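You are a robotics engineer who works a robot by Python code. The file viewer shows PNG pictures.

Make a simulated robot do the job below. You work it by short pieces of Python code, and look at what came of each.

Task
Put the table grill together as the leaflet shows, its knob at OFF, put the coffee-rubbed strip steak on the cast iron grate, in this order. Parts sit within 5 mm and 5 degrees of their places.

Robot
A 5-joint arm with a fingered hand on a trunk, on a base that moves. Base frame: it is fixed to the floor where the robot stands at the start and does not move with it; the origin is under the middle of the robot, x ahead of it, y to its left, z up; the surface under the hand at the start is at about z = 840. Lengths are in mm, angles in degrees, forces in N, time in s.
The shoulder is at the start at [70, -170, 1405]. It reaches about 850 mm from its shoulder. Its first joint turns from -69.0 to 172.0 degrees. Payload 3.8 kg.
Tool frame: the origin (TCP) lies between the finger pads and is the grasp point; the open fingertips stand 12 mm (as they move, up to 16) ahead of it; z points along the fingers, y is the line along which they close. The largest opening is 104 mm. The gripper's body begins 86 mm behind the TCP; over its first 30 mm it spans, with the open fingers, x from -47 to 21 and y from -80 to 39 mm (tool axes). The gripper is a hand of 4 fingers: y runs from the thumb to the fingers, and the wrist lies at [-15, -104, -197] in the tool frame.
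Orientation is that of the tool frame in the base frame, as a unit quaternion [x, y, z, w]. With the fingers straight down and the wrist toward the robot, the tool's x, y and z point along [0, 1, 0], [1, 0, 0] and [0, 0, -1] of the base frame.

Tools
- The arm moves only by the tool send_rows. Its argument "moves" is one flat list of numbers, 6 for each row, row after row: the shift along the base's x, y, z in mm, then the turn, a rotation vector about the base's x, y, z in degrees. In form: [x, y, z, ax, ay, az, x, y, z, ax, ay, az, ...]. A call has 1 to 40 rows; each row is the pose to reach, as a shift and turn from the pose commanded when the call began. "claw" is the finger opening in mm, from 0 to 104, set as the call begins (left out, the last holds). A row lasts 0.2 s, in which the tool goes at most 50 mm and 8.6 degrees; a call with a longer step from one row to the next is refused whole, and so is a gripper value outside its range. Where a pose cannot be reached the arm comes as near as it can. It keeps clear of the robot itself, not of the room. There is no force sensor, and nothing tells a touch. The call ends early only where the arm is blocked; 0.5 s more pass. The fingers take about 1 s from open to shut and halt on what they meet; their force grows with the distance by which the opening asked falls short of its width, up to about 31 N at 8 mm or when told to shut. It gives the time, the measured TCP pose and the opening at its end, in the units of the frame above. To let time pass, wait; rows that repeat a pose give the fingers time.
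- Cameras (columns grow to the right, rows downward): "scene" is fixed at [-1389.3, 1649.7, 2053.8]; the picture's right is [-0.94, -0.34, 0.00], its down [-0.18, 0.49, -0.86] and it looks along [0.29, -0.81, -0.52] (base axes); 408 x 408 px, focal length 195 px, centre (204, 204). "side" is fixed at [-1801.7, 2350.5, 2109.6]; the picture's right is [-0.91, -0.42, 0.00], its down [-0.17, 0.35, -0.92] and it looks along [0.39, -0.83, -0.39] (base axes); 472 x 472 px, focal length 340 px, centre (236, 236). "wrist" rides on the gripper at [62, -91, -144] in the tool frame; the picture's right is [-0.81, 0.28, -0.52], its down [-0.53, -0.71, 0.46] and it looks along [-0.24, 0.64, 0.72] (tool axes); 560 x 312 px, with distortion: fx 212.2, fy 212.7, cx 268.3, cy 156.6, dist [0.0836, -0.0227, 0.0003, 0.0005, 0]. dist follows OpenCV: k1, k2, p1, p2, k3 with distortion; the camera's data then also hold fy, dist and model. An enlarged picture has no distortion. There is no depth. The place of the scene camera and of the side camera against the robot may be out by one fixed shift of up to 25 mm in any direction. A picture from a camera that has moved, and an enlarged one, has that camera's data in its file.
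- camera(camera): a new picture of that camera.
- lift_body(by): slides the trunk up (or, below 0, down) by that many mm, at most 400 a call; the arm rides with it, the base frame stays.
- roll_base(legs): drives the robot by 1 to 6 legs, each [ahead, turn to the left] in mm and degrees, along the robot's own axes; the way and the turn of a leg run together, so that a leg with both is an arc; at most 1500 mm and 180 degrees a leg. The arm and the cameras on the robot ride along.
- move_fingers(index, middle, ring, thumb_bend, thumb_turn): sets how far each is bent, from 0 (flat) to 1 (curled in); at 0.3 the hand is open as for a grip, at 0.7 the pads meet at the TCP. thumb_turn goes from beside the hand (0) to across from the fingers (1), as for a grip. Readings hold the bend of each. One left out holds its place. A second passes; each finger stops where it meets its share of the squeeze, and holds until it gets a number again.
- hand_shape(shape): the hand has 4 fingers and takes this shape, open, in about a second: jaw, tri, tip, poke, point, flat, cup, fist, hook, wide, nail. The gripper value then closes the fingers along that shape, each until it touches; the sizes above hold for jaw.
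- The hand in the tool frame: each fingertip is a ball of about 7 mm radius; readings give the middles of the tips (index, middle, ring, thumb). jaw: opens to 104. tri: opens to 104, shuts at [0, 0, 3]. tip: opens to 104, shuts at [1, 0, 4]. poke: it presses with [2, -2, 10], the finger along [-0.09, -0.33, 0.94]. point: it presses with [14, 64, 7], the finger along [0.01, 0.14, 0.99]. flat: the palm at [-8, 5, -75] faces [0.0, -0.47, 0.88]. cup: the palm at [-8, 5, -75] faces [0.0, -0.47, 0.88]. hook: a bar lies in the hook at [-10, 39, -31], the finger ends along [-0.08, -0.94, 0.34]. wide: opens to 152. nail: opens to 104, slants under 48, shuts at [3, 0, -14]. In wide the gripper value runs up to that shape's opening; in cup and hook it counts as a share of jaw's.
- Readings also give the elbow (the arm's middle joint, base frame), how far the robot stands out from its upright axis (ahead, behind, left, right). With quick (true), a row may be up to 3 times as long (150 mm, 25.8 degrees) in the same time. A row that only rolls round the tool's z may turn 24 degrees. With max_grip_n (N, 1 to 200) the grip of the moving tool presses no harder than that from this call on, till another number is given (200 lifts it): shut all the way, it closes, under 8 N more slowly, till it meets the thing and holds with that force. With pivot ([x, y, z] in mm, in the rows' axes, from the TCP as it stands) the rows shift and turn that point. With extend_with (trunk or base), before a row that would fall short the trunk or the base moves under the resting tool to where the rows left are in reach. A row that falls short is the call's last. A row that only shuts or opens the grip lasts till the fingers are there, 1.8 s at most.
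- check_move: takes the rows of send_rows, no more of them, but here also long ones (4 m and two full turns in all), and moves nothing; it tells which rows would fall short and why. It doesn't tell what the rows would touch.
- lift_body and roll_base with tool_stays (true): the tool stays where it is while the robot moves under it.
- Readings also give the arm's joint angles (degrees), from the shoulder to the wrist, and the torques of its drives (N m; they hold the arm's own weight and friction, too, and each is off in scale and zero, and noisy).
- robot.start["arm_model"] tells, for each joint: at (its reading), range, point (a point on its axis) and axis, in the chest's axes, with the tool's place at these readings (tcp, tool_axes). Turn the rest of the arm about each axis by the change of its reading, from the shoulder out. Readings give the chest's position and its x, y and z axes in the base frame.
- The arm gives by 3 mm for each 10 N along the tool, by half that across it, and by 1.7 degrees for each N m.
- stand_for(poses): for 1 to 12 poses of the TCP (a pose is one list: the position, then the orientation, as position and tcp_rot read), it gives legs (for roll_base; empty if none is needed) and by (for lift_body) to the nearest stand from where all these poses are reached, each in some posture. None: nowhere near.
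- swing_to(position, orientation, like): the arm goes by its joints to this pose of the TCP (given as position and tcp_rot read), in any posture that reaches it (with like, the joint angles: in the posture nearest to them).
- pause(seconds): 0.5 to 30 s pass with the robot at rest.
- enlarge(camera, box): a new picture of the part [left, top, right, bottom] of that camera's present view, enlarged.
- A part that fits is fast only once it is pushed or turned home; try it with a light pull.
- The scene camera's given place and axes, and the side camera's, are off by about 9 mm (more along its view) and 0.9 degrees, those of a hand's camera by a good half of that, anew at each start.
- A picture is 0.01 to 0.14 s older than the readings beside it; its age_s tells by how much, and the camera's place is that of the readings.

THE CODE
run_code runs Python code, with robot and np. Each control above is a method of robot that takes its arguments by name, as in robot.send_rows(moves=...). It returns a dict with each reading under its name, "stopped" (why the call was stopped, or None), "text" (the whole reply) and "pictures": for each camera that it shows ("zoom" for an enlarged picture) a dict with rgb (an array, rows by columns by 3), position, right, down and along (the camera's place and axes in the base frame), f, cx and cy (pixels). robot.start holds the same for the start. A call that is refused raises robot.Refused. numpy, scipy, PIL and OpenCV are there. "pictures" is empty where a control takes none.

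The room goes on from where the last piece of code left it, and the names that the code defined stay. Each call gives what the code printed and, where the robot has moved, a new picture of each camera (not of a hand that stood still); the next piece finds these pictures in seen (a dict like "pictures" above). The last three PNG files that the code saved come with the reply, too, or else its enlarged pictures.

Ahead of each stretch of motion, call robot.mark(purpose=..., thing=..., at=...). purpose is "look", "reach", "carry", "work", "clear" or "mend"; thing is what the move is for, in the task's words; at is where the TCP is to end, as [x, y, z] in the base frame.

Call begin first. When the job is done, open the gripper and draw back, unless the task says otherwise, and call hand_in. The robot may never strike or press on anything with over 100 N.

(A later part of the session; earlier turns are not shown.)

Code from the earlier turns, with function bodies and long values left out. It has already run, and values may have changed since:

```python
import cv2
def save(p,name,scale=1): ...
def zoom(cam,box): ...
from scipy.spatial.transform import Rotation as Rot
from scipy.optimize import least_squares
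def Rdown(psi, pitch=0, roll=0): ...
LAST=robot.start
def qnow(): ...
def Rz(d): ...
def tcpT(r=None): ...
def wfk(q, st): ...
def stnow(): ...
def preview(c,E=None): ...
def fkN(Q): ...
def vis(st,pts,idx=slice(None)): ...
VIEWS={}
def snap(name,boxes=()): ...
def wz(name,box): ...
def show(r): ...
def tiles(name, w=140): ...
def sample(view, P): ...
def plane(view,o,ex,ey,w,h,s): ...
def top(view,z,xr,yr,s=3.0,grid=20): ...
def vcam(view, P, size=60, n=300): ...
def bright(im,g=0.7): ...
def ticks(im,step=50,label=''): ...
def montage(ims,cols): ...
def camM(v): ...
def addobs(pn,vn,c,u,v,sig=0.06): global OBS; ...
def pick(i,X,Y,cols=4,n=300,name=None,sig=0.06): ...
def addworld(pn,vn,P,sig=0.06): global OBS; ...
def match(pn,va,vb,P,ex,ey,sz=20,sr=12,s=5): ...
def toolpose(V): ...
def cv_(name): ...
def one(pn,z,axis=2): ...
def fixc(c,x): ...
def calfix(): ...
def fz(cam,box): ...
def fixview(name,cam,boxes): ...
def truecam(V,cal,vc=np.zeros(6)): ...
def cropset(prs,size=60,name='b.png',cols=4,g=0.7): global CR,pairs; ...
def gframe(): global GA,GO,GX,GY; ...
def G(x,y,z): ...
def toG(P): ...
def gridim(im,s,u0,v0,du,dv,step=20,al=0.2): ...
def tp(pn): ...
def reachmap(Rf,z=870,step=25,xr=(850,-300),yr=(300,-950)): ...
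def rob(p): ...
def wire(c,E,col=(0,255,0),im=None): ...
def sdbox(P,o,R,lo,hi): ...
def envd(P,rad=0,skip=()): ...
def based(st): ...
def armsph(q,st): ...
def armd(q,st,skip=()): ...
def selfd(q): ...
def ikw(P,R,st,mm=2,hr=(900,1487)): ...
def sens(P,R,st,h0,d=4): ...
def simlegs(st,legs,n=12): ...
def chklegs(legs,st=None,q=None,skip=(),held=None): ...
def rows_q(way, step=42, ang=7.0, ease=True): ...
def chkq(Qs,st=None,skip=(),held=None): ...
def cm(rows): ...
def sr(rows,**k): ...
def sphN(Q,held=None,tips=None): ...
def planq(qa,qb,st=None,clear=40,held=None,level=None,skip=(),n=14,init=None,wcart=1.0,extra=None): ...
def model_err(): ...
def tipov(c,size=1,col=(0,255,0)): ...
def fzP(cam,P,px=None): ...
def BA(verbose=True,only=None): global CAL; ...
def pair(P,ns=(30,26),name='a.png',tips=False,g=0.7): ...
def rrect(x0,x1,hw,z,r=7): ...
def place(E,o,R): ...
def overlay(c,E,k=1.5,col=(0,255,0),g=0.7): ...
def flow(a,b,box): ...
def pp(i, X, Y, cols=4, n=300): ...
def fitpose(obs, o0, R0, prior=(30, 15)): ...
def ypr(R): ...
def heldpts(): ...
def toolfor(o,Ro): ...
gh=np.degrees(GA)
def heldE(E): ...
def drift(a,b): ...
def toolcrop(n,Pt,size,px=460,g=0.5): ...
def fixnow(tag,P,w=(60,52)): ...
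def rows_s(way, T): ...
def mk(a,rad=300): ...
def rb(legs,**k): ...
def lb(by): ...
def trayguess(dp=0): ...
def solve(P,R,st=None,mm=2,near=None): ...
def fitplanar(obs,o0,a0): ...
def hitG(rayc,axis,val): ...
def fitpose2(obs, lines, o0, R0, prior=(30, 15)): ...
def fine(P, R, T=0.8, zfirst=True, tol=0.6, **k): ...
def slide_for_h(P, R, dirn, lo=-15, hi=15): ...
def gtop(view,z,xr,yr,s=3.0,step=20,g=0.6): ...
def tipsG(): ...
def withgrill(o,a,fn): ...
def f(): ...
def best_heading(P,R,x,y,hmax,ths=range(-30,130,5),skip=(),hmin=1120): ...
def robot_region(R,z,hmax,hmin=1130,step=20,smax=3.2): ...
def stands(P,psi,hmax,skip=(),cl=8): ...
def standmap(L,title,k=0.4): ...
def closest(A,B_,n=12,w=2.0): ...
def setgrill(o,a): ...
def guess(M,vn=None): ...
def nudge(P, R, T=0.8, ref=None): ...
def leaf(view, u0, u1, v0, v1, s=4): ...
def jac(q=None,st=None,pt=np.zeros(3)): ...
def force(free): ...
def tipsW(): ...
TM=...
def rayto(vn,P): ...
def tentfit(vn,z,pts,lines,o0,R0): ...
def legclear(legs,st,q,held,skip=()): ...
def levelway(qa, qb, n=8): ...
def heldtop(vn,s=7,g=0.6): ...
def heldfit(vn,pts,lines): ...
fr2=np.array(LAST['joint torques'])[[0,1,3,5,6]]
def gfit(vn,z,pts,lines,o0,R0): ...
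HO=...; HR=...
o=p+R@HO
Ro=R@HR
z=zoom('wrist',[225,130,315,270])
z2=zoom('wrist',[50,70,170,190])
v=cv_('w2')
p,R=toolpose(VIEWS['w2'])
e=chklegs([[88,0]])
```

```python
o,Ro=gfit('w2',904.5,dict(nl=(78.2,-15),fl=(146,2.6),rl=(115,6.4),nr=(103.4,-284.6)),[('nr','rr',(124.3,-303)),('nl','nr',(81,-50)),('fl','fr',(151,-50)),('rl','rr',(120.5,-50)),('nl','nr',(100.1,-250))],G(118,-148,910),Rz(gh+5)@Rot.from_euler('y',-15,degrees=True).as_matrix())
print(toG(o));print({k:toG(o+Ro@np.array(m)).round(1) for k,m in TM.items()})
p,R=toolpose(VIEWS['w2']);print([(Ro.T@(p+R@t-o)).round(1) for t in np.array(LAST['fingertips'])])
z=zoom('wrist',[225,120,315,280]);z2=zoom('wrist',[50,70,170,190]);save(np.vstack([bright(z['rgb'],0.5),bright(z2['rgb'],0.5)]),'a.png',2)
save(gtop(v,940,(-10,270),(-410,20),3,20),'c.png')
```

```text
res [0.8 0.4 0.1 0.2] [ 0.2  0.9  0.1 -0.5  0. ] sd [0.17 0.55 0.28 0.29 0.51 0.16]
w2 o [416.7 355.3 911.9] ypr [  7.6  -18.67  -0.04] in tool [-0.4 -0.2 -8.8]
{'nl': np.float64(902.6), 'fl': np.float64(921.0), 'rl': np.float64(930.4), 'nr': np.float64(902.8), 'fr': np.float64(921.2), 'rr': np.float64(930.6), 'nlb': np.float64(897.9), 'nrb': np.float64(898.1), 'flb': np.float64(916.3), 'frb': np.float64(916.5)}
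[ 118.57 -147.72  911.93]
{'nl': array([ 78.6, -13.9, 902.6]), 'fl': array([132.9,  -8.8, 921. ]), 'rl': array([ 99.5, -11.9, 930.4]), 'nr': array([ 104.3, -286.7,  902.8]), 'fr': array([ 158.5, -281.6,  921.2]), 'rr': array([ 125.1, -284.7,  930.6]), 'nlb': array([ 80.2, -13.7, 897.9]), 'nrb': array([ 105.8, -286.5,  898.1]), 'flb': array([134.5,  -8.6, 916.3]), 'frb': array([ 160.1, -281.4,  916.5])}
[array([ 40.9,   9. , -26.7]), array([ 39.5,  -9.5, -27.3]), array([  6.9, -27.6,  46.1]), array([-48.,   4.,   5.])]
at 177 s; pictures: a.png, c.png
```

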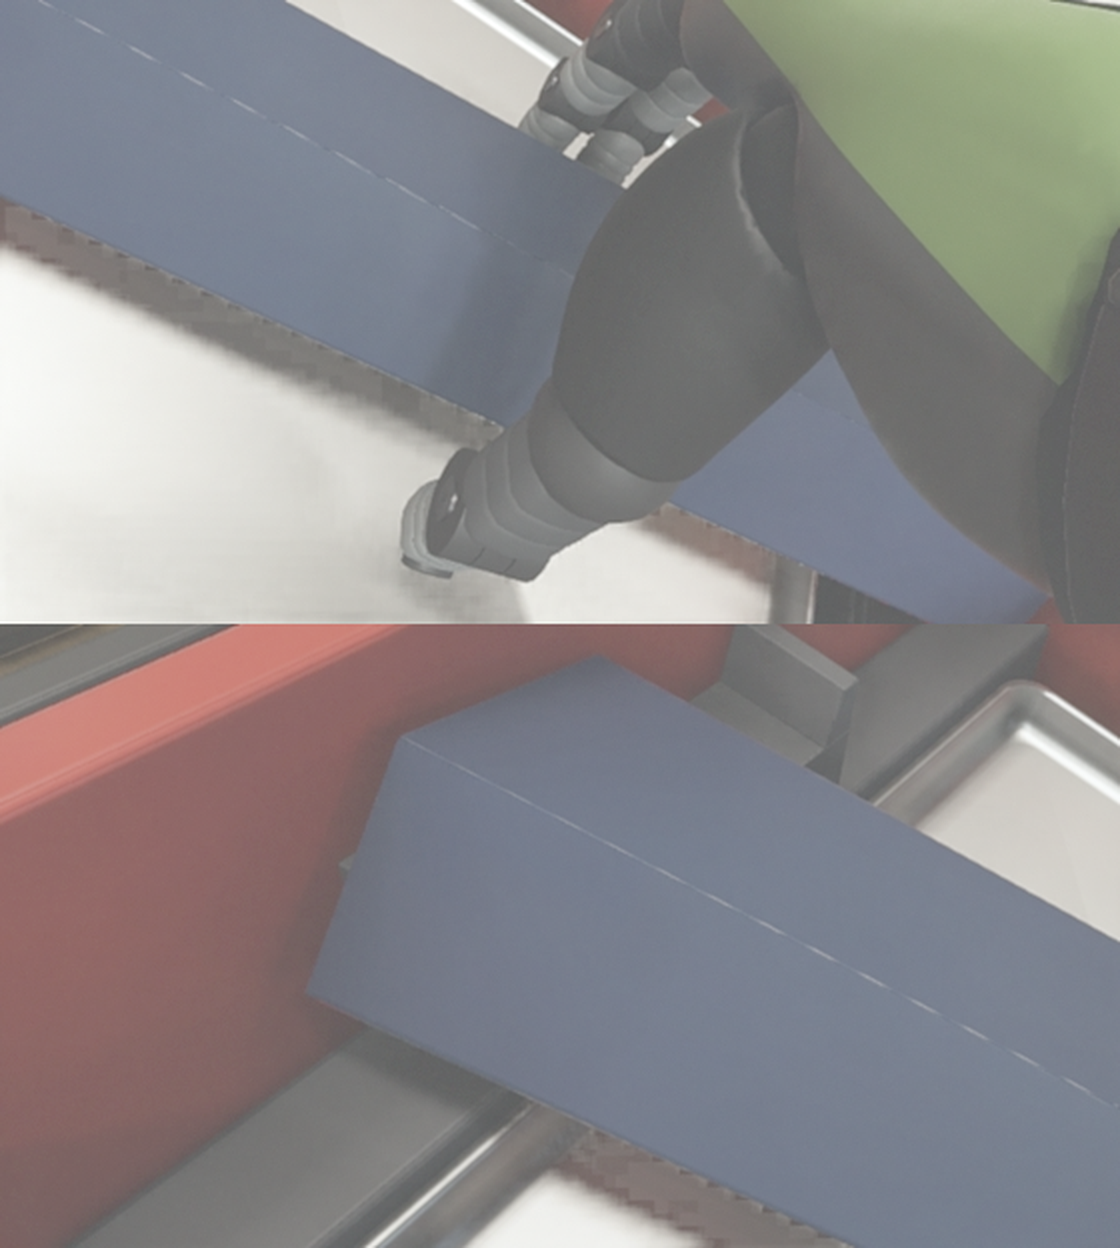

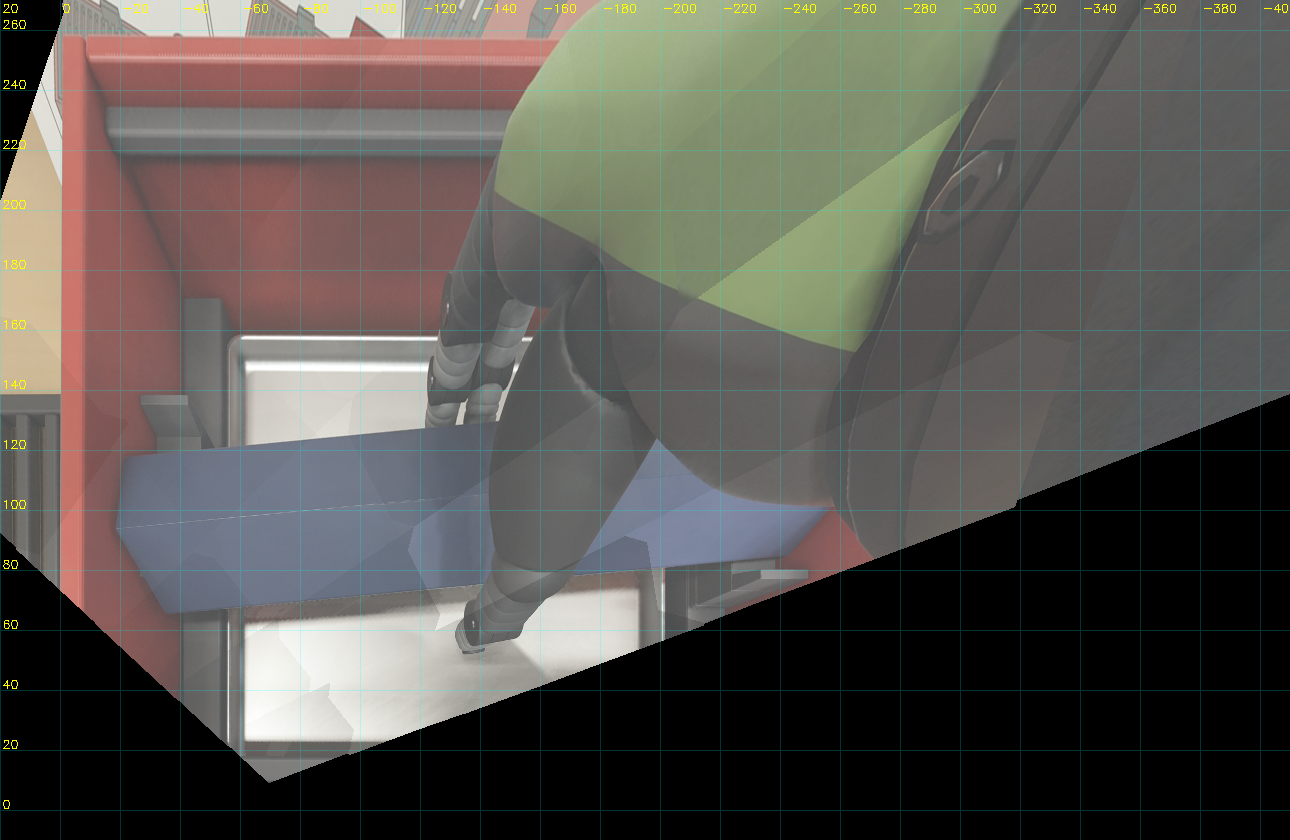

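```python
oT,RT=o.copy(),Ro.copy()
def pinchpose(o,Ro,y,dz=-3.5,roll=3,dyaw=0):
    R=Rz(dyaw)@Ro@Rot.from_euler('x',roll,degrees=True).as_matrix()@Rdown(0,0,0);return o+Ro@[0,y,dz]-R@[0,0,3.6],R
for d,a in ((88,0),(88,1.5),(75,1.5),(60,3)):
  e=np.array(simlegs(stnow(),[[d,a]])[-1]);print(d,a,toG(wfk(qnow(),e)[0]).round(1))
  for roll in (3,6):
    P1,R1=pinchpose(oT,RT,88,roll=roll);q1,h1=solve(P1,R1,e)
    o2=G(129.6,-148,912);R2=Rz(gh)@Rot.from_euler('x',3,degrees=True).as_matrix();P2,R2=pinchpose(o2,R2,88,roll=roll-3);q2,h2=solve(P2,R2,e)
    print('   ',roll,None if q1 is None else (q1.round(1),round(h1),armd(q1,np.r_[e[:3],h1])),None if q2 is None else (q2.round(1),round(h2)))
print(qnow(),stnow())
```

```text
88 0 [110.2 -59.4 904.4]
    3 None (array([ 24.3,  39.9,  66. , -86.1,  81. ]), 1336)
    6 None (array([ 21.7,  39.1,  64.4, -80.2,  84.6]), 1362)
88 1.5 [ 94.6 -46.2 904.4]
    3 None (array([ 22.7,  39.8,  60.7, -80.4,  83.2]), 1369)
    6 None (array([ 20.6,  39.1,  59.4, -75.2,  86.5]), 1390)
75 1.5 [ 96.1 -59.1 904.4]
    3 None (array([ 25.6,  40.5,  62.4, -84.4,  81.2]), 1338)
    6 None (array([ 23.2,  39.6,  60.7, -78.5,  84.8]), 1365)
60 3 [ 82.2 -61.2 904.4]
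    3 None (array([ 27.6,  41.3,  59.3, -83.7,  80.9]), 1333)
    6 None (array([ 25.1,  40.3,  57.3, -77.4,  84.6]), 1361)
[ 21.7  38.9  70.3 -86.3  80.7] [ -76.3  -208.1    97.86 1328.9 ]
at 177 s; pictures: none, as the robot has not moved
```

```python
def pinchpose2(o,Ro,y,pitch,roll,dz=-3.5,dyaw=0):
    yaw=ypr(Ro)[0]+dyaw;R=Rz(yaw)@Rot.from_euler('xy',[roll,-pitch],degrees=True).as_matrix()@Rdown(0,0,0);return o+Ro@[0,y,dz]-R@[0,0,3.6],R
for d,a in ((88,0),(110,-2),(130,-4),(88,4),(60,0),(160,-6)):
  e=np.array(simlegs(stnow(),[[d,a]])[-1]);print(d,a,toG(wfk(qnow(),e)[0]).round(1))
  for pitch in (5,10,15,18.7):
    out=[]
    for roll in (3,10,18):
        P1,R1=pinchpose2(oT,RT,88,pitch,roll);q1,h1=solve(P1,R1,e)
        out.append(None if q1 is None else (q1.round().tolist(),round(h1)))
    print('   ',pitch,out)
```

```text
88 0 [110.2 -59.4 904.4]
    5 [([23.0, 44.0, 84.0, -98.0, 76.0], 1245), ([14.0, 42.0, 81.0, -84.0, 87.0], 1315), ([8.0, 42.0, 81.0, -73.0, 96.0], 1343)]
    10 [None, ([17.0, 47.0, 93.0, -96.0, 84.0], 1222), ([8.0, 47.0, 92.0, -84.0, 95.0], 1270)]
    15 [None, None, ([11.0, 52.0, 101.0, -93.0, 92.0], 1194)]
    18.7 [None, None, ([16.0, 55.0, 106.0, -101.0, 88.0], 1126)]
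110 -2 [128.7 -55.6 904.4]
    5 [([20.0, 43.0, 88.0, -100.0, 77.0], 1250), ([12.0, 42.0, 86.0, -86.0, 87.0], 1314), ([6.0, 42.0, 86.0, -75.0, 96.0], 1341)]
    10 [None, ([15.0, 46.0, 97.0, -98.0, 84.0], 1224), ([6.0, 47.0, 97.0, -85.0, 95.0], 1268)]
    15 [None, None, ([9.0, 51.0, 105.0, -95.0, 92.0], 1194)]
    18.7 [None, None, ([14.0, 54.0, 109.0, -102.0, 88.0], 1130)]
130 -4 [147.3 -54.5 904.4]
    5 [([19.0, 42.0, 92.0, -102.0, 76.0], 1244), ([11.0, 41.0, 90.0, -88.0, 86.0], 1308), ([4.0, 42.0, 90.0, -77.0, 95.0], 1335)]
    10 [None, ([14.0, 46.0, 101.0, -100.0, 83.0], 1217), ([5.0, 47.0, 101.0, -87.0, 95.0], 1262)]
    15 [None, None, ([9.0, 51.0, 108.0, -96.0, 92.0], 1188)]
    18.7 [None, None, ([14.0, 54.0, 113.0, -104.0, 87.0], 1124)]
88 4 [ 67.9 -25.2 904.4]
    5 [([14.0, 43.0, 72.0, -83.0, 85.0], 1348), ([9.0, 43.0, 72.0, -73.0, 93.0], 1380), ([3.0, 44.0, 74.0, -65.0, 102.0], 1390)]
    10 [([14.0, 48.0, 85.0, -95.0, 84.0], 1267), ([7.0, 48.0, 84.0, -84.0, 93.0], 1310), ([1.0, 49.0, 86.0, -75.0, 103.0], 1325)]
    15 [([21.0, 54.0, 95.0, -109.0, 78.0], 1149), ([8.0, 52.0, 94.0, -94.0, 92.0], 1237), ([0.0, 54.0, 95.0, -84.0, 104.0], 1264)]
    18.7 [None, ([11.0, 56.0, 99.0, -101.0, 89.0], 1178), ([1.0, 58.0, 100.0, -90.0, 103.0], 1220)]
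60 0 [113.  -87.3 904.4]
    5 [None, ([23.0, 43.0, 82.0, -92.0, 81.0], 1249), ([15.0, 42.0, 81.0, -77.0, 91.0], 1306)]
    10 [None, None, ([17.0, 47.0, 92.0, -89.0, 88.0], 1218)]
    15 [None, None, None]
    18.7 [None, None, None]
160 -6 [165.6 -44.  904.4]
    5 [([14.0, 42.0, 96.0, -101.0, 78.0], 1265), ([7.0, 41.0, 95.0, -88.0, 87.0], 1316), ([1.0, 42.0, 95.0, -77.0, 96.0], 1337)]
    10 [None, ([10.0, 46.0, 105.0, -99.0, 85.0], 1233), ([1.0, 47.0, 105.0, -87.0, 96.0], 1268)]
    15 [None, None, ([4.0, 51.0, 112.0, -96.0, 94.0], 1200)]
    18.7 [None, None, ([9.0, 54.0, 117.0, -103.0, 90.0], 1145)]
at 177 s; pictures: none, as the robot has not moved
```

```python
rb([[88,0]])
c=snap('w3');tiles('w3');v=cv_('w3')
p,R=toolpose(VIEWS['w3']);print(toG(p),ypr(R@Rdown(0,0,0).T),[toG(p+R@t).round(1) for t in np.array(LAST['fingertips'])])
save(gtop(v,904.5,(60,185),(-130,15),8,10),'b.png')
save(gtop(v,940,(-10,270),(-330,20),3,20),'c.png')
```

```text
{'stopped': None, 'time_s': 178.9, 'position': [404.2, 441.5, 903.7], 'width': 80.2, 'joint angles': [21.9, 38.9, 0.0, 70.2, 0.0, -86.5, 80.4], 'robot x, y, heading': [-86.9, -122.2, 97.8], 'chest position': [-88.5, -122.5, 1328.7], 'joint torques': [11.0, 8.5, 1.51, 4.62, -0.16, -0.04, 0.03]}
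[110.09 -61.48 904.03] [5.32 0.11 3.06] [array([156.2, -49. , 900.5]), array([156.8, -67.5, 899.6]), array([104.3, -89.3, 956.8]), array([ 62.7, -62.8, 902.2])]
at 179 s; pictures: scene, wrist, side, b.png, c.png
```

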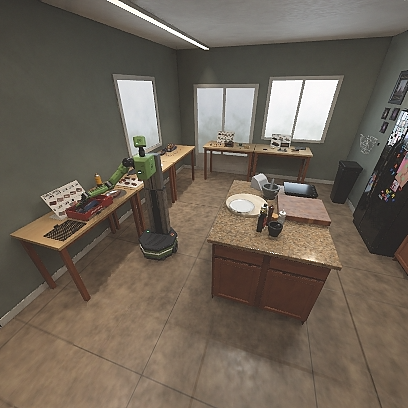

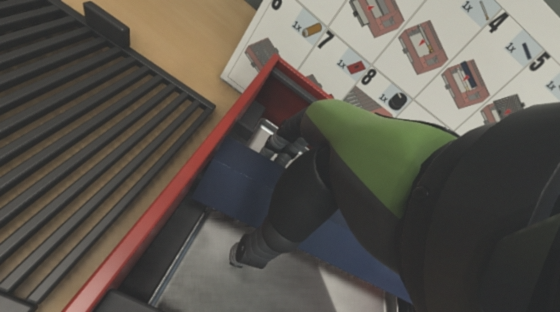

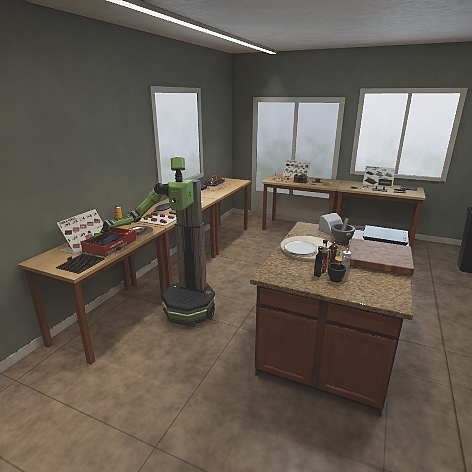

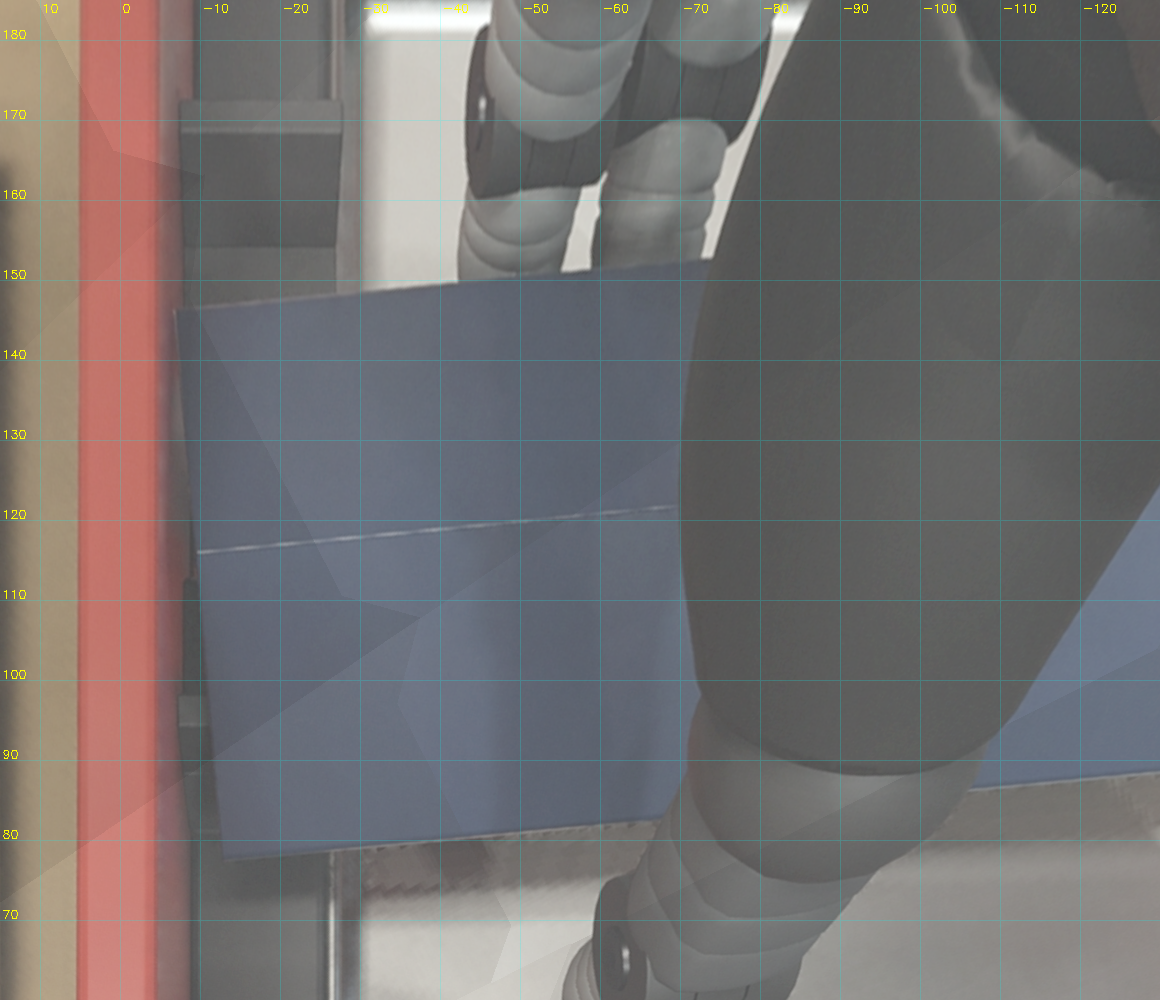

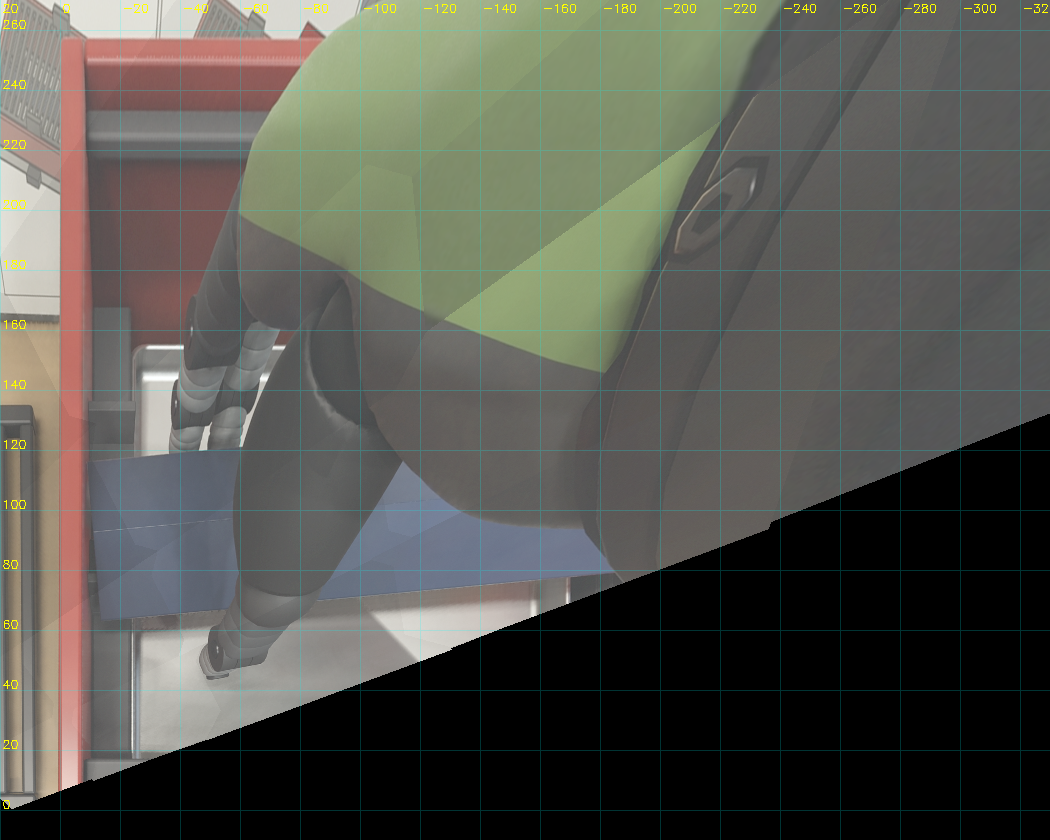

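```python
def armto(P,R,wp=(1,1,1),wr=(1,1,1),ref=None,F=None,q0=None,pt=np.zeros(3),quiet=False):
    # arm only, weighted in the axes F; relative to the best estimate ref of the present pose; pt: tool point that is to go to P
    F=Rz(gh) if F is None else F;st=stnow();pm,Rm=wfk(qnow(),st);p0,R0_=ref if ref is not None else tcpT();dR=Rm.T@R0_
    def pose(q):
        p,Rq=wfk(q,st);Rq=Rq@dR;return p-pm+p0+Rq@pt,Rq
    def err(q):
        p,Rq=pose(q);return np.r_[F.T@(p-P),F.T@np.degrees(Rot.from_matrix(Rq@R.T).as_rotvec())]
    s=least_squares(lambda q:err(q)*np.r_[wp,wr],qnow() if q0 is None else q0)
    if not quiet: print('q',s.x.round(1),'err',err(s.x).round(1))
    return s.x
def RG_(yaw,pitch,roll): return Rz(gh+yaw)@Rot.from_euler('xy',[roll,-pitch],degrees=True).as_matrix()@Rdown(0,0,0)
q=armto(G(114,-63,901.3),RG_(3,1.5,3),(3,0.3,3),(1,1.5,1),ref=toolpose(VIEWS['w3']))
rows,Qs=rows_s([qnow(),q],0.6);print(rows.round(1))
if cm(rows): sr(rows,claw=72)
p,R=tcpT();print(toG(p),[toG(p+R@t).round(1) for t in np.array(LAST['fingertips'])])
```

```text
q [ 20.3  39.4  71.2 -85.3  81.2] err [ 0.  -2.   0.   0.6  0.7  0.6]
[[ 1.1 -0.9 -0.7  0.2 -0.2  0.1]
 [ 3.  -2.5 -2.   0.5 -0.6  0.3]
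 [ 4.1 -3.3 -2.7  0.7 -0.9  0.5]]
every row is in reach
fingertips at the last pose, as now bent (base frame): [[455.0, 452.0, 898.0], [457.0, 435.0, 897.0], [404.0, 409.0, 954.0], [362.0, 434.0, 897.0]]
{'stopped': None, 'time_s': 179.9, 'position': [409.3, 439.5, 901.1], 'width': 73.9, 'joint angles': [20.4, 39.4, 0.0, 71.0, 0.0, -85.3, 81.2], 'robot x, y, heading': [-86.9, -122.1, 97.8], 'chest position': [-88.9, -122.7, 1328.6], 'joint torques': [10.78, 9.35, 1.46, 4.58, -0.13, -0.05, 0.03]}
[114.47 -63.27 901.1 ] [array([157.2, -51.8, 898.3]), array([158.1, -70. , 897. ]), array([108.2, -91.7, 953.5]), array([ 70.9, -65.8, 897.3])]
at 180 s; pictures: scene, wrist, side
```

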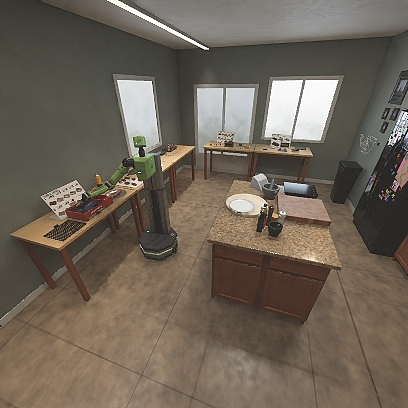

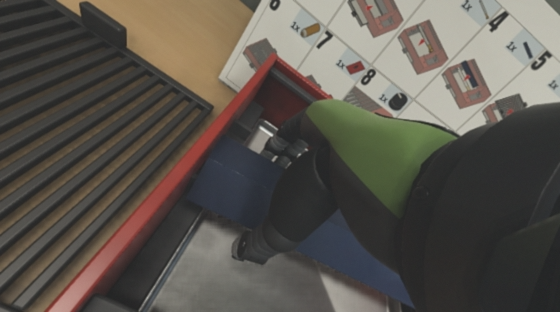

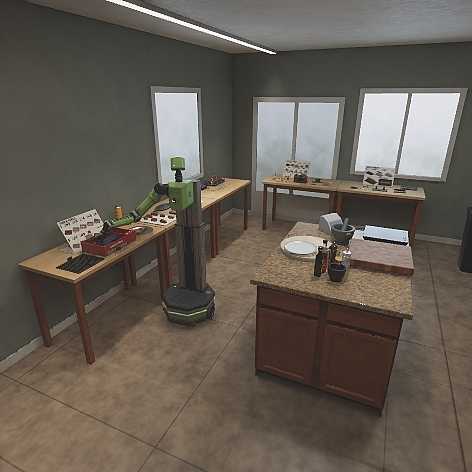

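```python
fr3=np.array(LAST['joint torques'])[[0,1,3,5,6]]
sr([0]*6,claw=45,max_grip_n=9)
c=snap('w4');tiles('w4');v=cv_('w4')
p,R=toolpose(VIEWS['w4']);print(toG(p),force(fr3),[toG(p+R@t).round(1) for t in np.array(LAST['fingertips'])])
save(np.hstack([gtop(v,904.5,(60,185),(-90,15),8,10),gtop(v,904.5,(60,185),(-250,-190),8,10)]),'b.png')
```

```text
{'stopped': None, 'time_s': 181.4, 'position': [410.1, 437.0, 901.6], 'width': 44.6, 'joint angles': [20.4, 39.4, 0.0, 71.0, 0.0, -85.3, 81.2], 'robot x, y, heading': [-86.9, -122.1, 97.8], 'chest position': [-88.5, -122.8, 1328.6], 'joint torques': [10.76, 7.46, 1.55, 4.3, -0.16, -0.1, -0.05]}
[114.91 -65.54 901.9 ] [ 1.7 -1.2  2.1] [array([143.1, -54.2, 898.6]), array([143.1, -72.1, 898.4]), array([109.1, -94.3, 962.3]), array([ 84.2, -67.2, 898.4])]
at 181 s; pictures: scene, wrist, side, b.png
```

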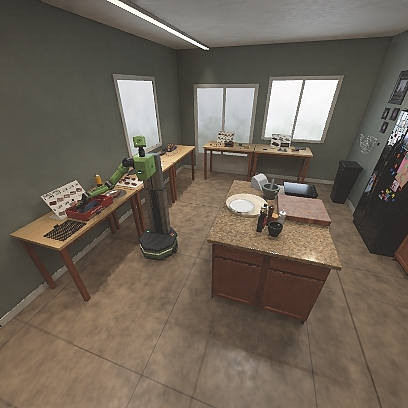

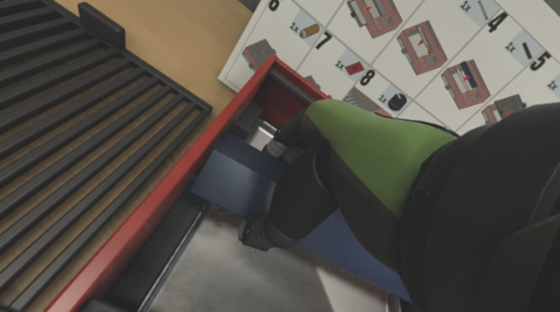

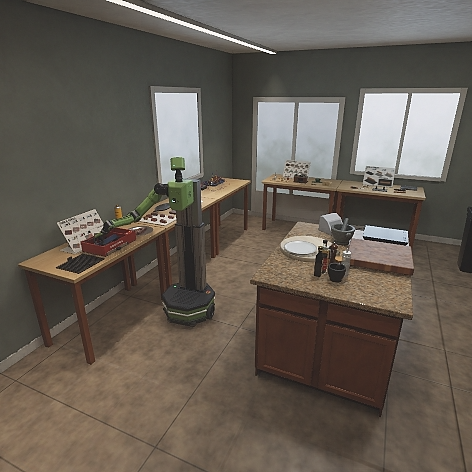

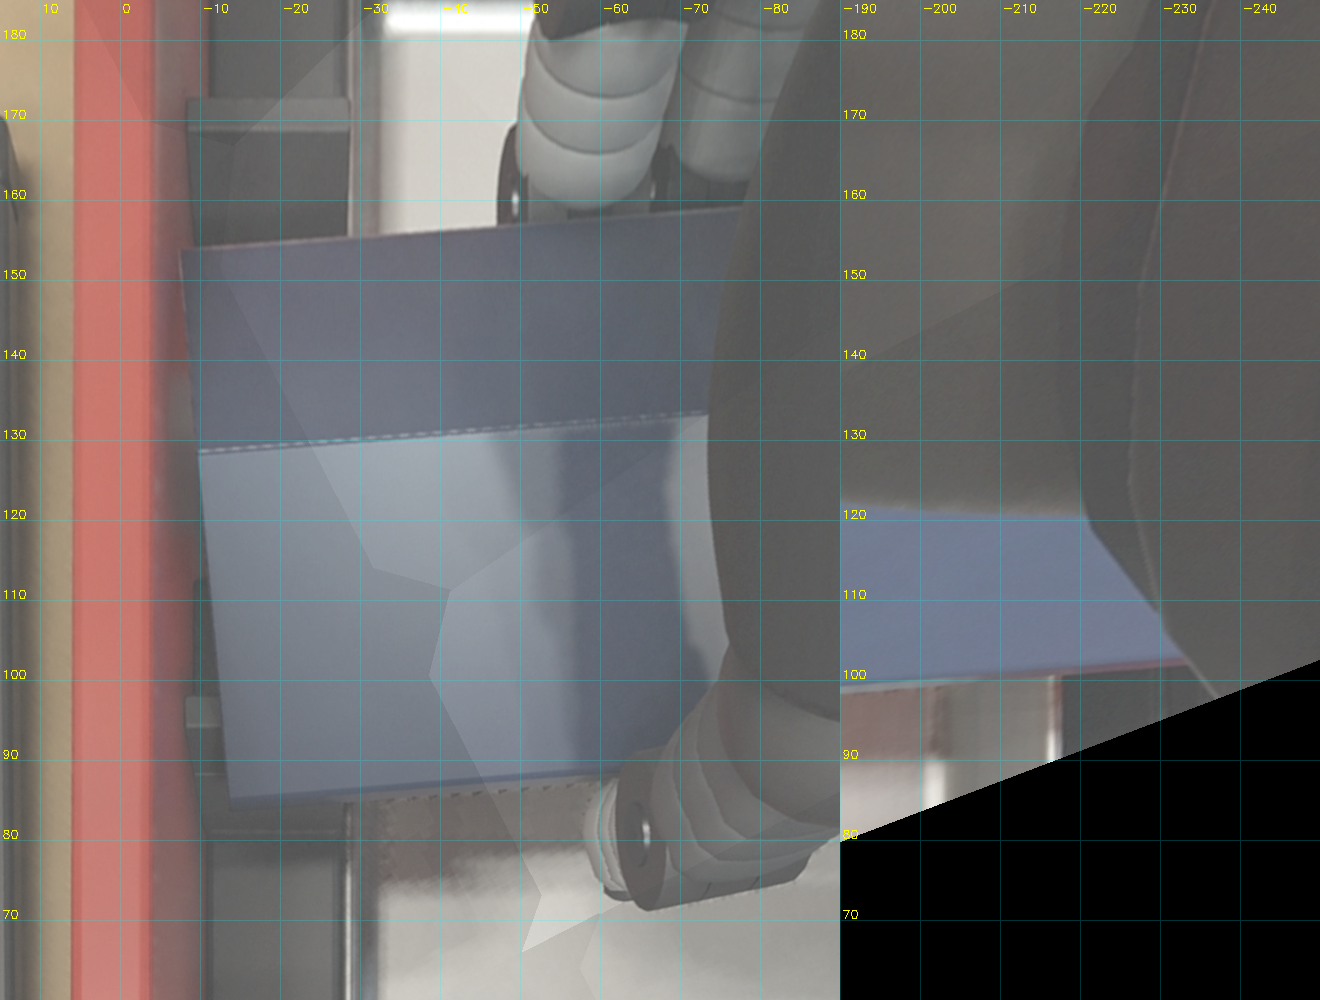

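```python
o,Ro=gfit('w4',904.5,dict(nl=(85.1,-13.9),fl=(153.8,-7.6),rl=(128.5,-9.9)),[('nl','nr',(89,-60)),('fl','fr',(159,-77)),('rl','rr',(133.5,-73)),('nl','nr',(102.7,-232))],G(122,-148,910),Rz(gh+4.5)@Rot.from_euler('y',-12,degrees=True).as_matrix())
print(toG(o));print({k:toG(o+Ro@np.array(m)).round(1) for k,m in TM.items()})
print([(Ro.T@(p+R@t-o)).round(1) for t in np.array(LAST['fingertips'])])
qa=armto(G(115,-65.5,918),RG_(3.5,2,4),(3,1,3),(1,1,0.5),ref=(p,R))
qb=armto(G(129,-65.5,918),RG_(0,2,4),(3,1,3),(1,1,0.5),ref=(p,R))
qc=armto(G(129,-65.5,901),RG_(0,2,4),(3,1,3),(1,1,0.5),ref=(p,R))
```

```text
res [0.4 0.4 0.2] [-0.4 -0.1 -0.2  0.2] sd [0.77 0.26 1.49 0.67 0.59 0.32]
w4 o [421.7 355.1 912. ] ypr [  7.05 -12.48   0.93] in tool [-82.1   3.8 -15.2]
{'nl': np.float64(907.9), 'fl': np.float64(920.3), 'rl': np.float64(933.2), 'nr': np.float64(903.6), 'fr': np.float64(916.0), 'rr': np.float64(928.9), 'nlb': np.float64(903.0), 'nrb': np.float64(898.7), 'flb': np.float64(915.4), 'frb': np.float64(911.1)}
[ 123.59 -148.08  911.96]
{'nl': array([ 83.6, -14. , 907.9]), 'fl': array([139.5,  -9.3, 920.3]), 'rl': array([107.4, -12.3, 933.2]), 'nr': array([ 107.6, -286.9,  903.6]), 'fr': array([ 163.6, -282.2,  916. ]), 'rr': array([ 131.4, -285.2,  928.9]), 'nlb': array([ 84.7, -13.8, 903. ]), 'nrb': array([ 108.7, -286.7,  898.7]), 'flb': array([140.6,  -9.1, 915.4]), 'frb': array([ 164.6, -282. ,  911.1])}
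[array([ 23.8,  91.6, -20.4]), array([ 22.3,  73.7, -20.1]), array([ 1.2, 55.6, 50.4]), array([-34.6,  83.8,  -7.6])]
q [ 19.9  40.4  74.2 -87.5  81.4] err [ 0.  -0.   0.   0.   0.1  0.1]
q [ 21.7  40.8  70.5 -87.   82.5] err [ 0.  -0.1  0.   0.2  0.4  0.6]
q [ 21.2  40.1  68.3 -83.8  82.6] err [ 0.  -0.1  0.   0.4  0.9  1.4]
at 181 s; pictures: none, as the robot has not moved
```

```python
HO=R.T@(o-p);HR=R.T@Ro
y0=ypr(R@Rdown(0,0,0).T);print(y0)
qa=armto(G(115.5,-65.5,914),RG_(y0[0]-gh-0.3,2.2,3.8),(3,1,3),(1,1,0.5),ref=(p,R))
qb=armto(G(127,-65.2,915),RG_(y0[0]-gh-5.2,2.2,3.8),(3,1,3),(1,1,0.5),ref=(p,R))
rows,Qs=rows_s([qnow(),qa,qb],1.8);print(rows.round(1))
if cm(rows): sr(rows,claw=40,max_grip_n=9)
c=snap('w5');tiles('w5');v=cv_('w5')
p,R=toolpose(VIEWS['w5']);print(toG(p),force(fr3),[toG(p+R@t).round(1) for t in np.array(LAST['fingertips'])])
save(np.hstack([gtop(v,912,(70,195),(-90,15),8,10),gtop(v,912,(70,195),(-260,-190),8,10)]),'b.png')
```

```text
[ 5.69 -0.8   3.61]
q [ 19.8  40.2  73.6 -86.7  81.3] err [ 0.  -0.   0.   0.2  0.4  0.6]
q [ 22.   40.5  70.  -87.   83.1] err [ 0.  -0.1  0.   0.5  1.1  1.7]
[[-0.1  0.   0.5  0.  -0.   0. ]
 [-0.3  0.1  3.2  0.2 -0.3  0.2]
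 [-0.3  0.3  8.2  0.4 -0.6  0.4]
 [ 0.6  0.  12.1  0.5 -0.9  0.4]
 [ 2.8 -0.  13.4  0.5 -0.9 -0.2]
 [ 6.3  0.7 14.2  0.7 -0.7 -1.5]
 [ 9.7  0.9 13.9  0.8 -0.5 -2.7]
 [11.7  0.7 13.2  0.7 -0.3 -3.4]
 [12.1  0.7 13.1  0.7 -0.2 -3.5]]
every row is in reach
fingertips at the last pose, as now bent (base frame): [[450.0, 449.0, 912.0], [450.0, 432.0, 910.0], [414.0, 409.0, 974.0], [391.0, 438.0, 911.0]]
{'stopped': None, 'time_s': 183.7, 'position': [419.5, 439.6, 913.8], 'width': 40.0, 'joint angles': [21.8, 40.4, 0.0, 70.2, 0.0, -87.0, 83.2], 'robot x, y, heading': [-86.9, -122.1, 97.8], 'chest position': [-88.7, -122.6, 1328.6], 'joint torques': [10.93, 9.99, 1.34, 5.01, -0.17, 0.02, 0.0]}
[125.47 -64.26 914.21] [-0.   0.6 -1.4] [array([152.6, -54.5, 910.9]), array([148. , -71.9, 910.7]), array([119.8, -94.1, 977.2]), array([ 95.9, -65.3, 910.7])]
at 184 s; pictures: scene, wrist, side, b.png
```

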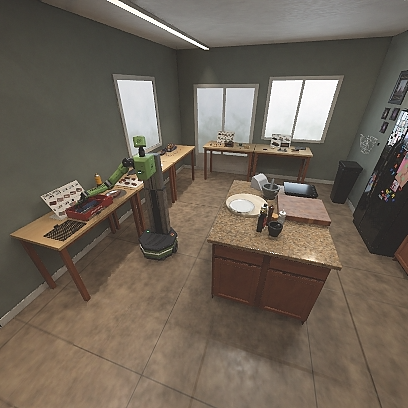

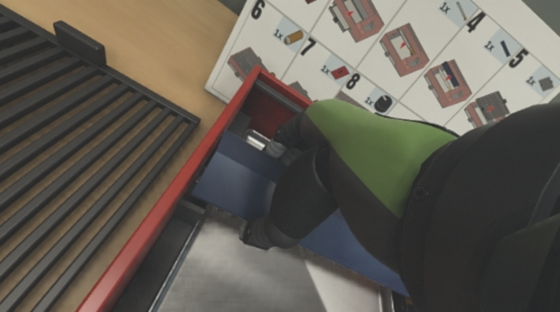

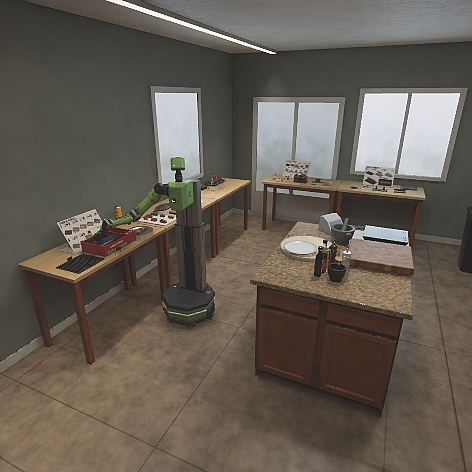

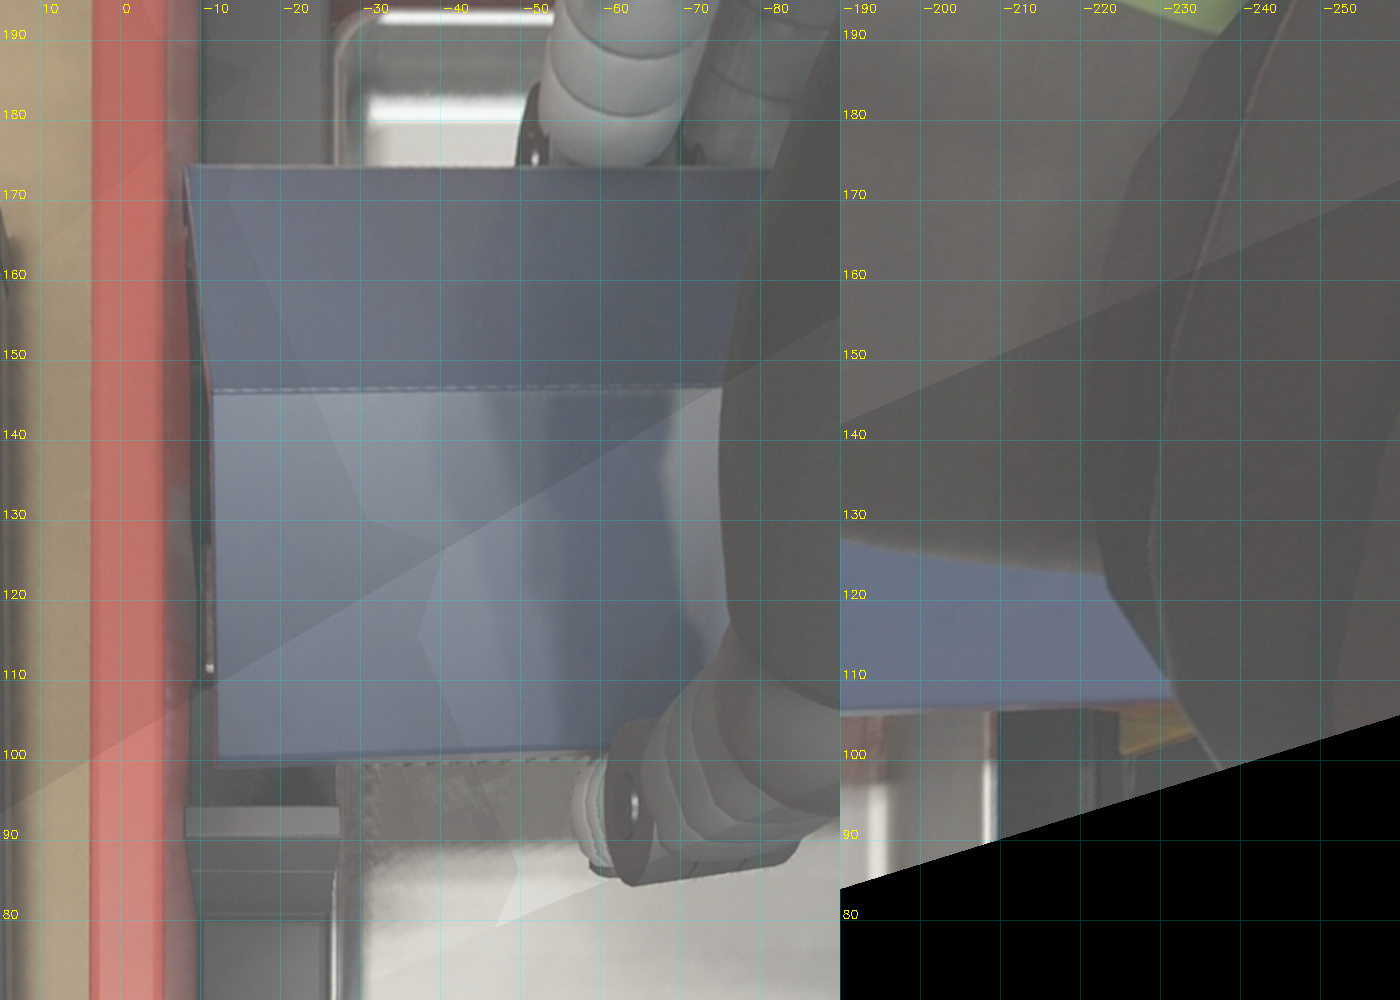

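```python
o,Ro=gfit('w5',912,dict(nl=(100.3,-12.3),fl=(174.2,-8.3),rl=(146,-11.6)),[('nl','nr',(101.8,-60)),('fl','fr',(173.9,-80)),('rl','rr',(146.7,-75)),('nl','nr',(108,-230))],G(130,-148,920),Rz(gh+2)@Rot.from_euler('y',-14,degrees=True).as_matrix())
print(toG(o));print({k:toG(o+Ro@np.array(m)).round(1) for k,m in TM.items()})
print([(Ro.T@(p+R@t-o)).round(1) for t in np.array(LAST['fingertips'])]);print(ypr(R@Rdown(0,0,0).T))
fixnow('m',[G(129,-150,915),G(129,-270,915)],(40,36))
save(np.hstack([bright(VIEWS['Sm']['tiles'][1]['rgb'],0.6),cv2.resize(bright(VIEWS['Cm']['tiles'][1]['rgb'],0.6),(472,472))]),'a.png',1.5)
```

```text
res [0.2 0.2 0.2] [ 0.3  0.2  0.1 -0.1] sd [0.76 0.32 1.48 0.67 0.58 0.32]
w5 o [431.  356.1 919.1] ypr [  5.19 -14.18   4.72] in tool [-82.5   7.6 -11.2]
{'nl': np.float64(923.0), 'fl': np.float64(937.1), 'rl': np.float64(949.0), 'nr': np.float64(901.2), 'fr': np.float64(915.2), 'rr': np.float64(927.1), 'nlb': np.float64(918.2), 'nrb': np.float64(896.3), 'flb': np.float64(932.3), 'frb': np.float64(910.4)}
[ 132.88 -147.41  919.13]
{'nl': array([ 95.2, -12.6, 923. ]), 'fl': array([150.9,  -9.8, 937.1]), 'rl': array([118.4, -13.1, 949. ]), 'nr': array([ 114.9, -285.1,  901.2]), 'fr': array([ 170.5, -282.2,  915.2]), 'rr': array([ 138. , -285.5,  927.1]), 'nlb': array([ 96.4, -12.2, 918.2]), 'nrb': array([ 116.1, -284.6,  896.3]), 'flb': array([152.1,  -9.3, 932.3]), 'frb': array([ 171.7, -281.7,  910.4])}
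[array([ 21.7,  90.3, -21.5]), array([ 16.4,  73.3, -19. ]), array([ 4.2, 58.6, 54.2]), array([-33.7,  83.6,  -7.1])]
[ 2.15 -1.15  4.42]
at 184 s; pictures: a.png
```

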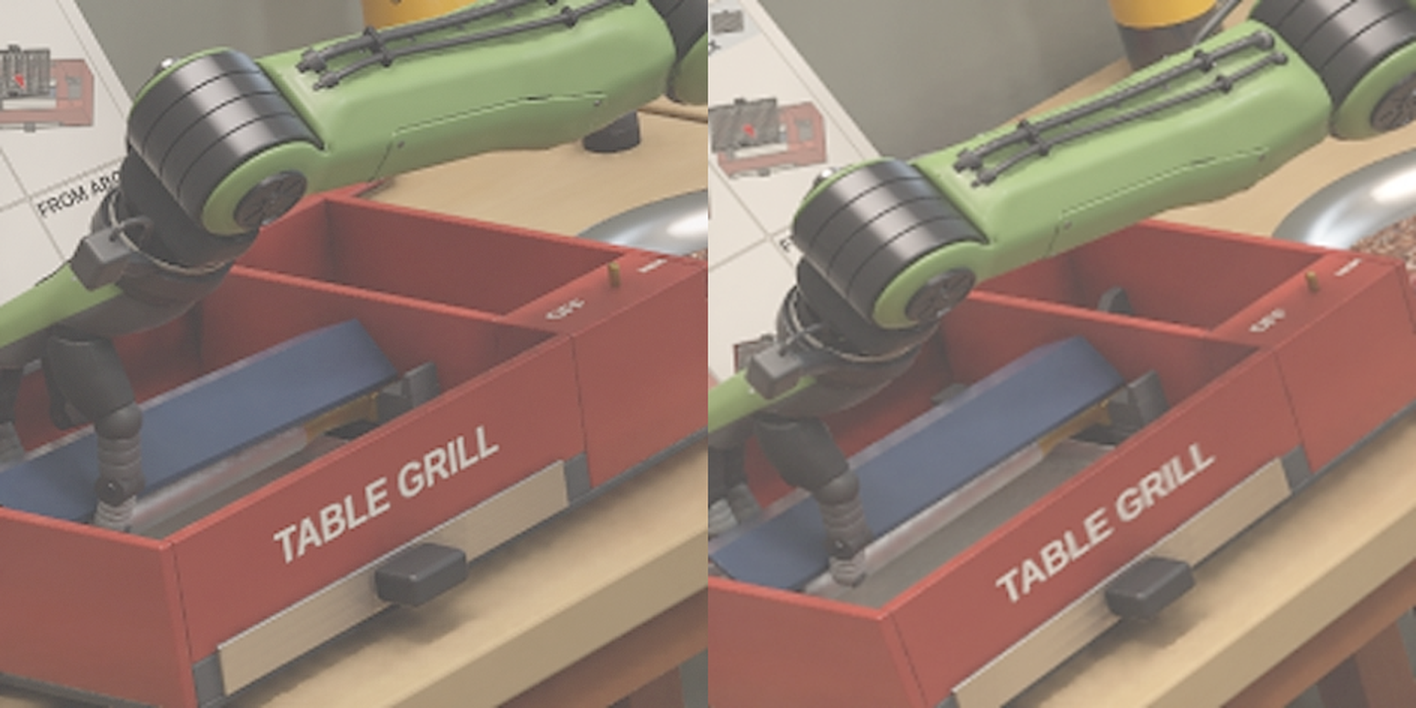

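```python
fixnow('m2',[G(129,-275,915)],(20,16))
def tentE(o,Ro): 
    W={k:o+Ro@np.array(m) for k,m in TM.items()}
    return [(W[a],W[b]) for a,b in (('nl','nr'),('rl','rr'),('nr','rr'),('rr','fr'),('nr','nrb'),('nlb','nrb'),('fr','fl'))]
lipE=[(G(a,-267.7,910.5),G(a,-287.7,910.5)) for a in (91.3,95.1,163.1,166.9)]+[(G(91.3,-267.7,910.5),G(91.3,-267.7,899)),(G(95.1,-267.7,910.5),G(99,-267.7,899)),(G(99,-267.7,899),G(113,-267.7,899)),(G(8,-287.7,940),G(251,-287.7,940))]
ims=[]
for n in ('Sm2','Cm2'):
    t=VIEWS[n]['tiles'][0];k=700/t['rgb'].shape[0]
    ims.append(np.vstack([cv2.resize(bright(t['rgb'],0.5),(700,700),interpolation=cv2.INTER_CUBIC),overlay(t,tentE(o,Ro)+lipE,k,g=0.5)[:700,:700]]))
save(np.hstack(ims),'a.png')
```

```text
at 184 s; pictures: a.png
```

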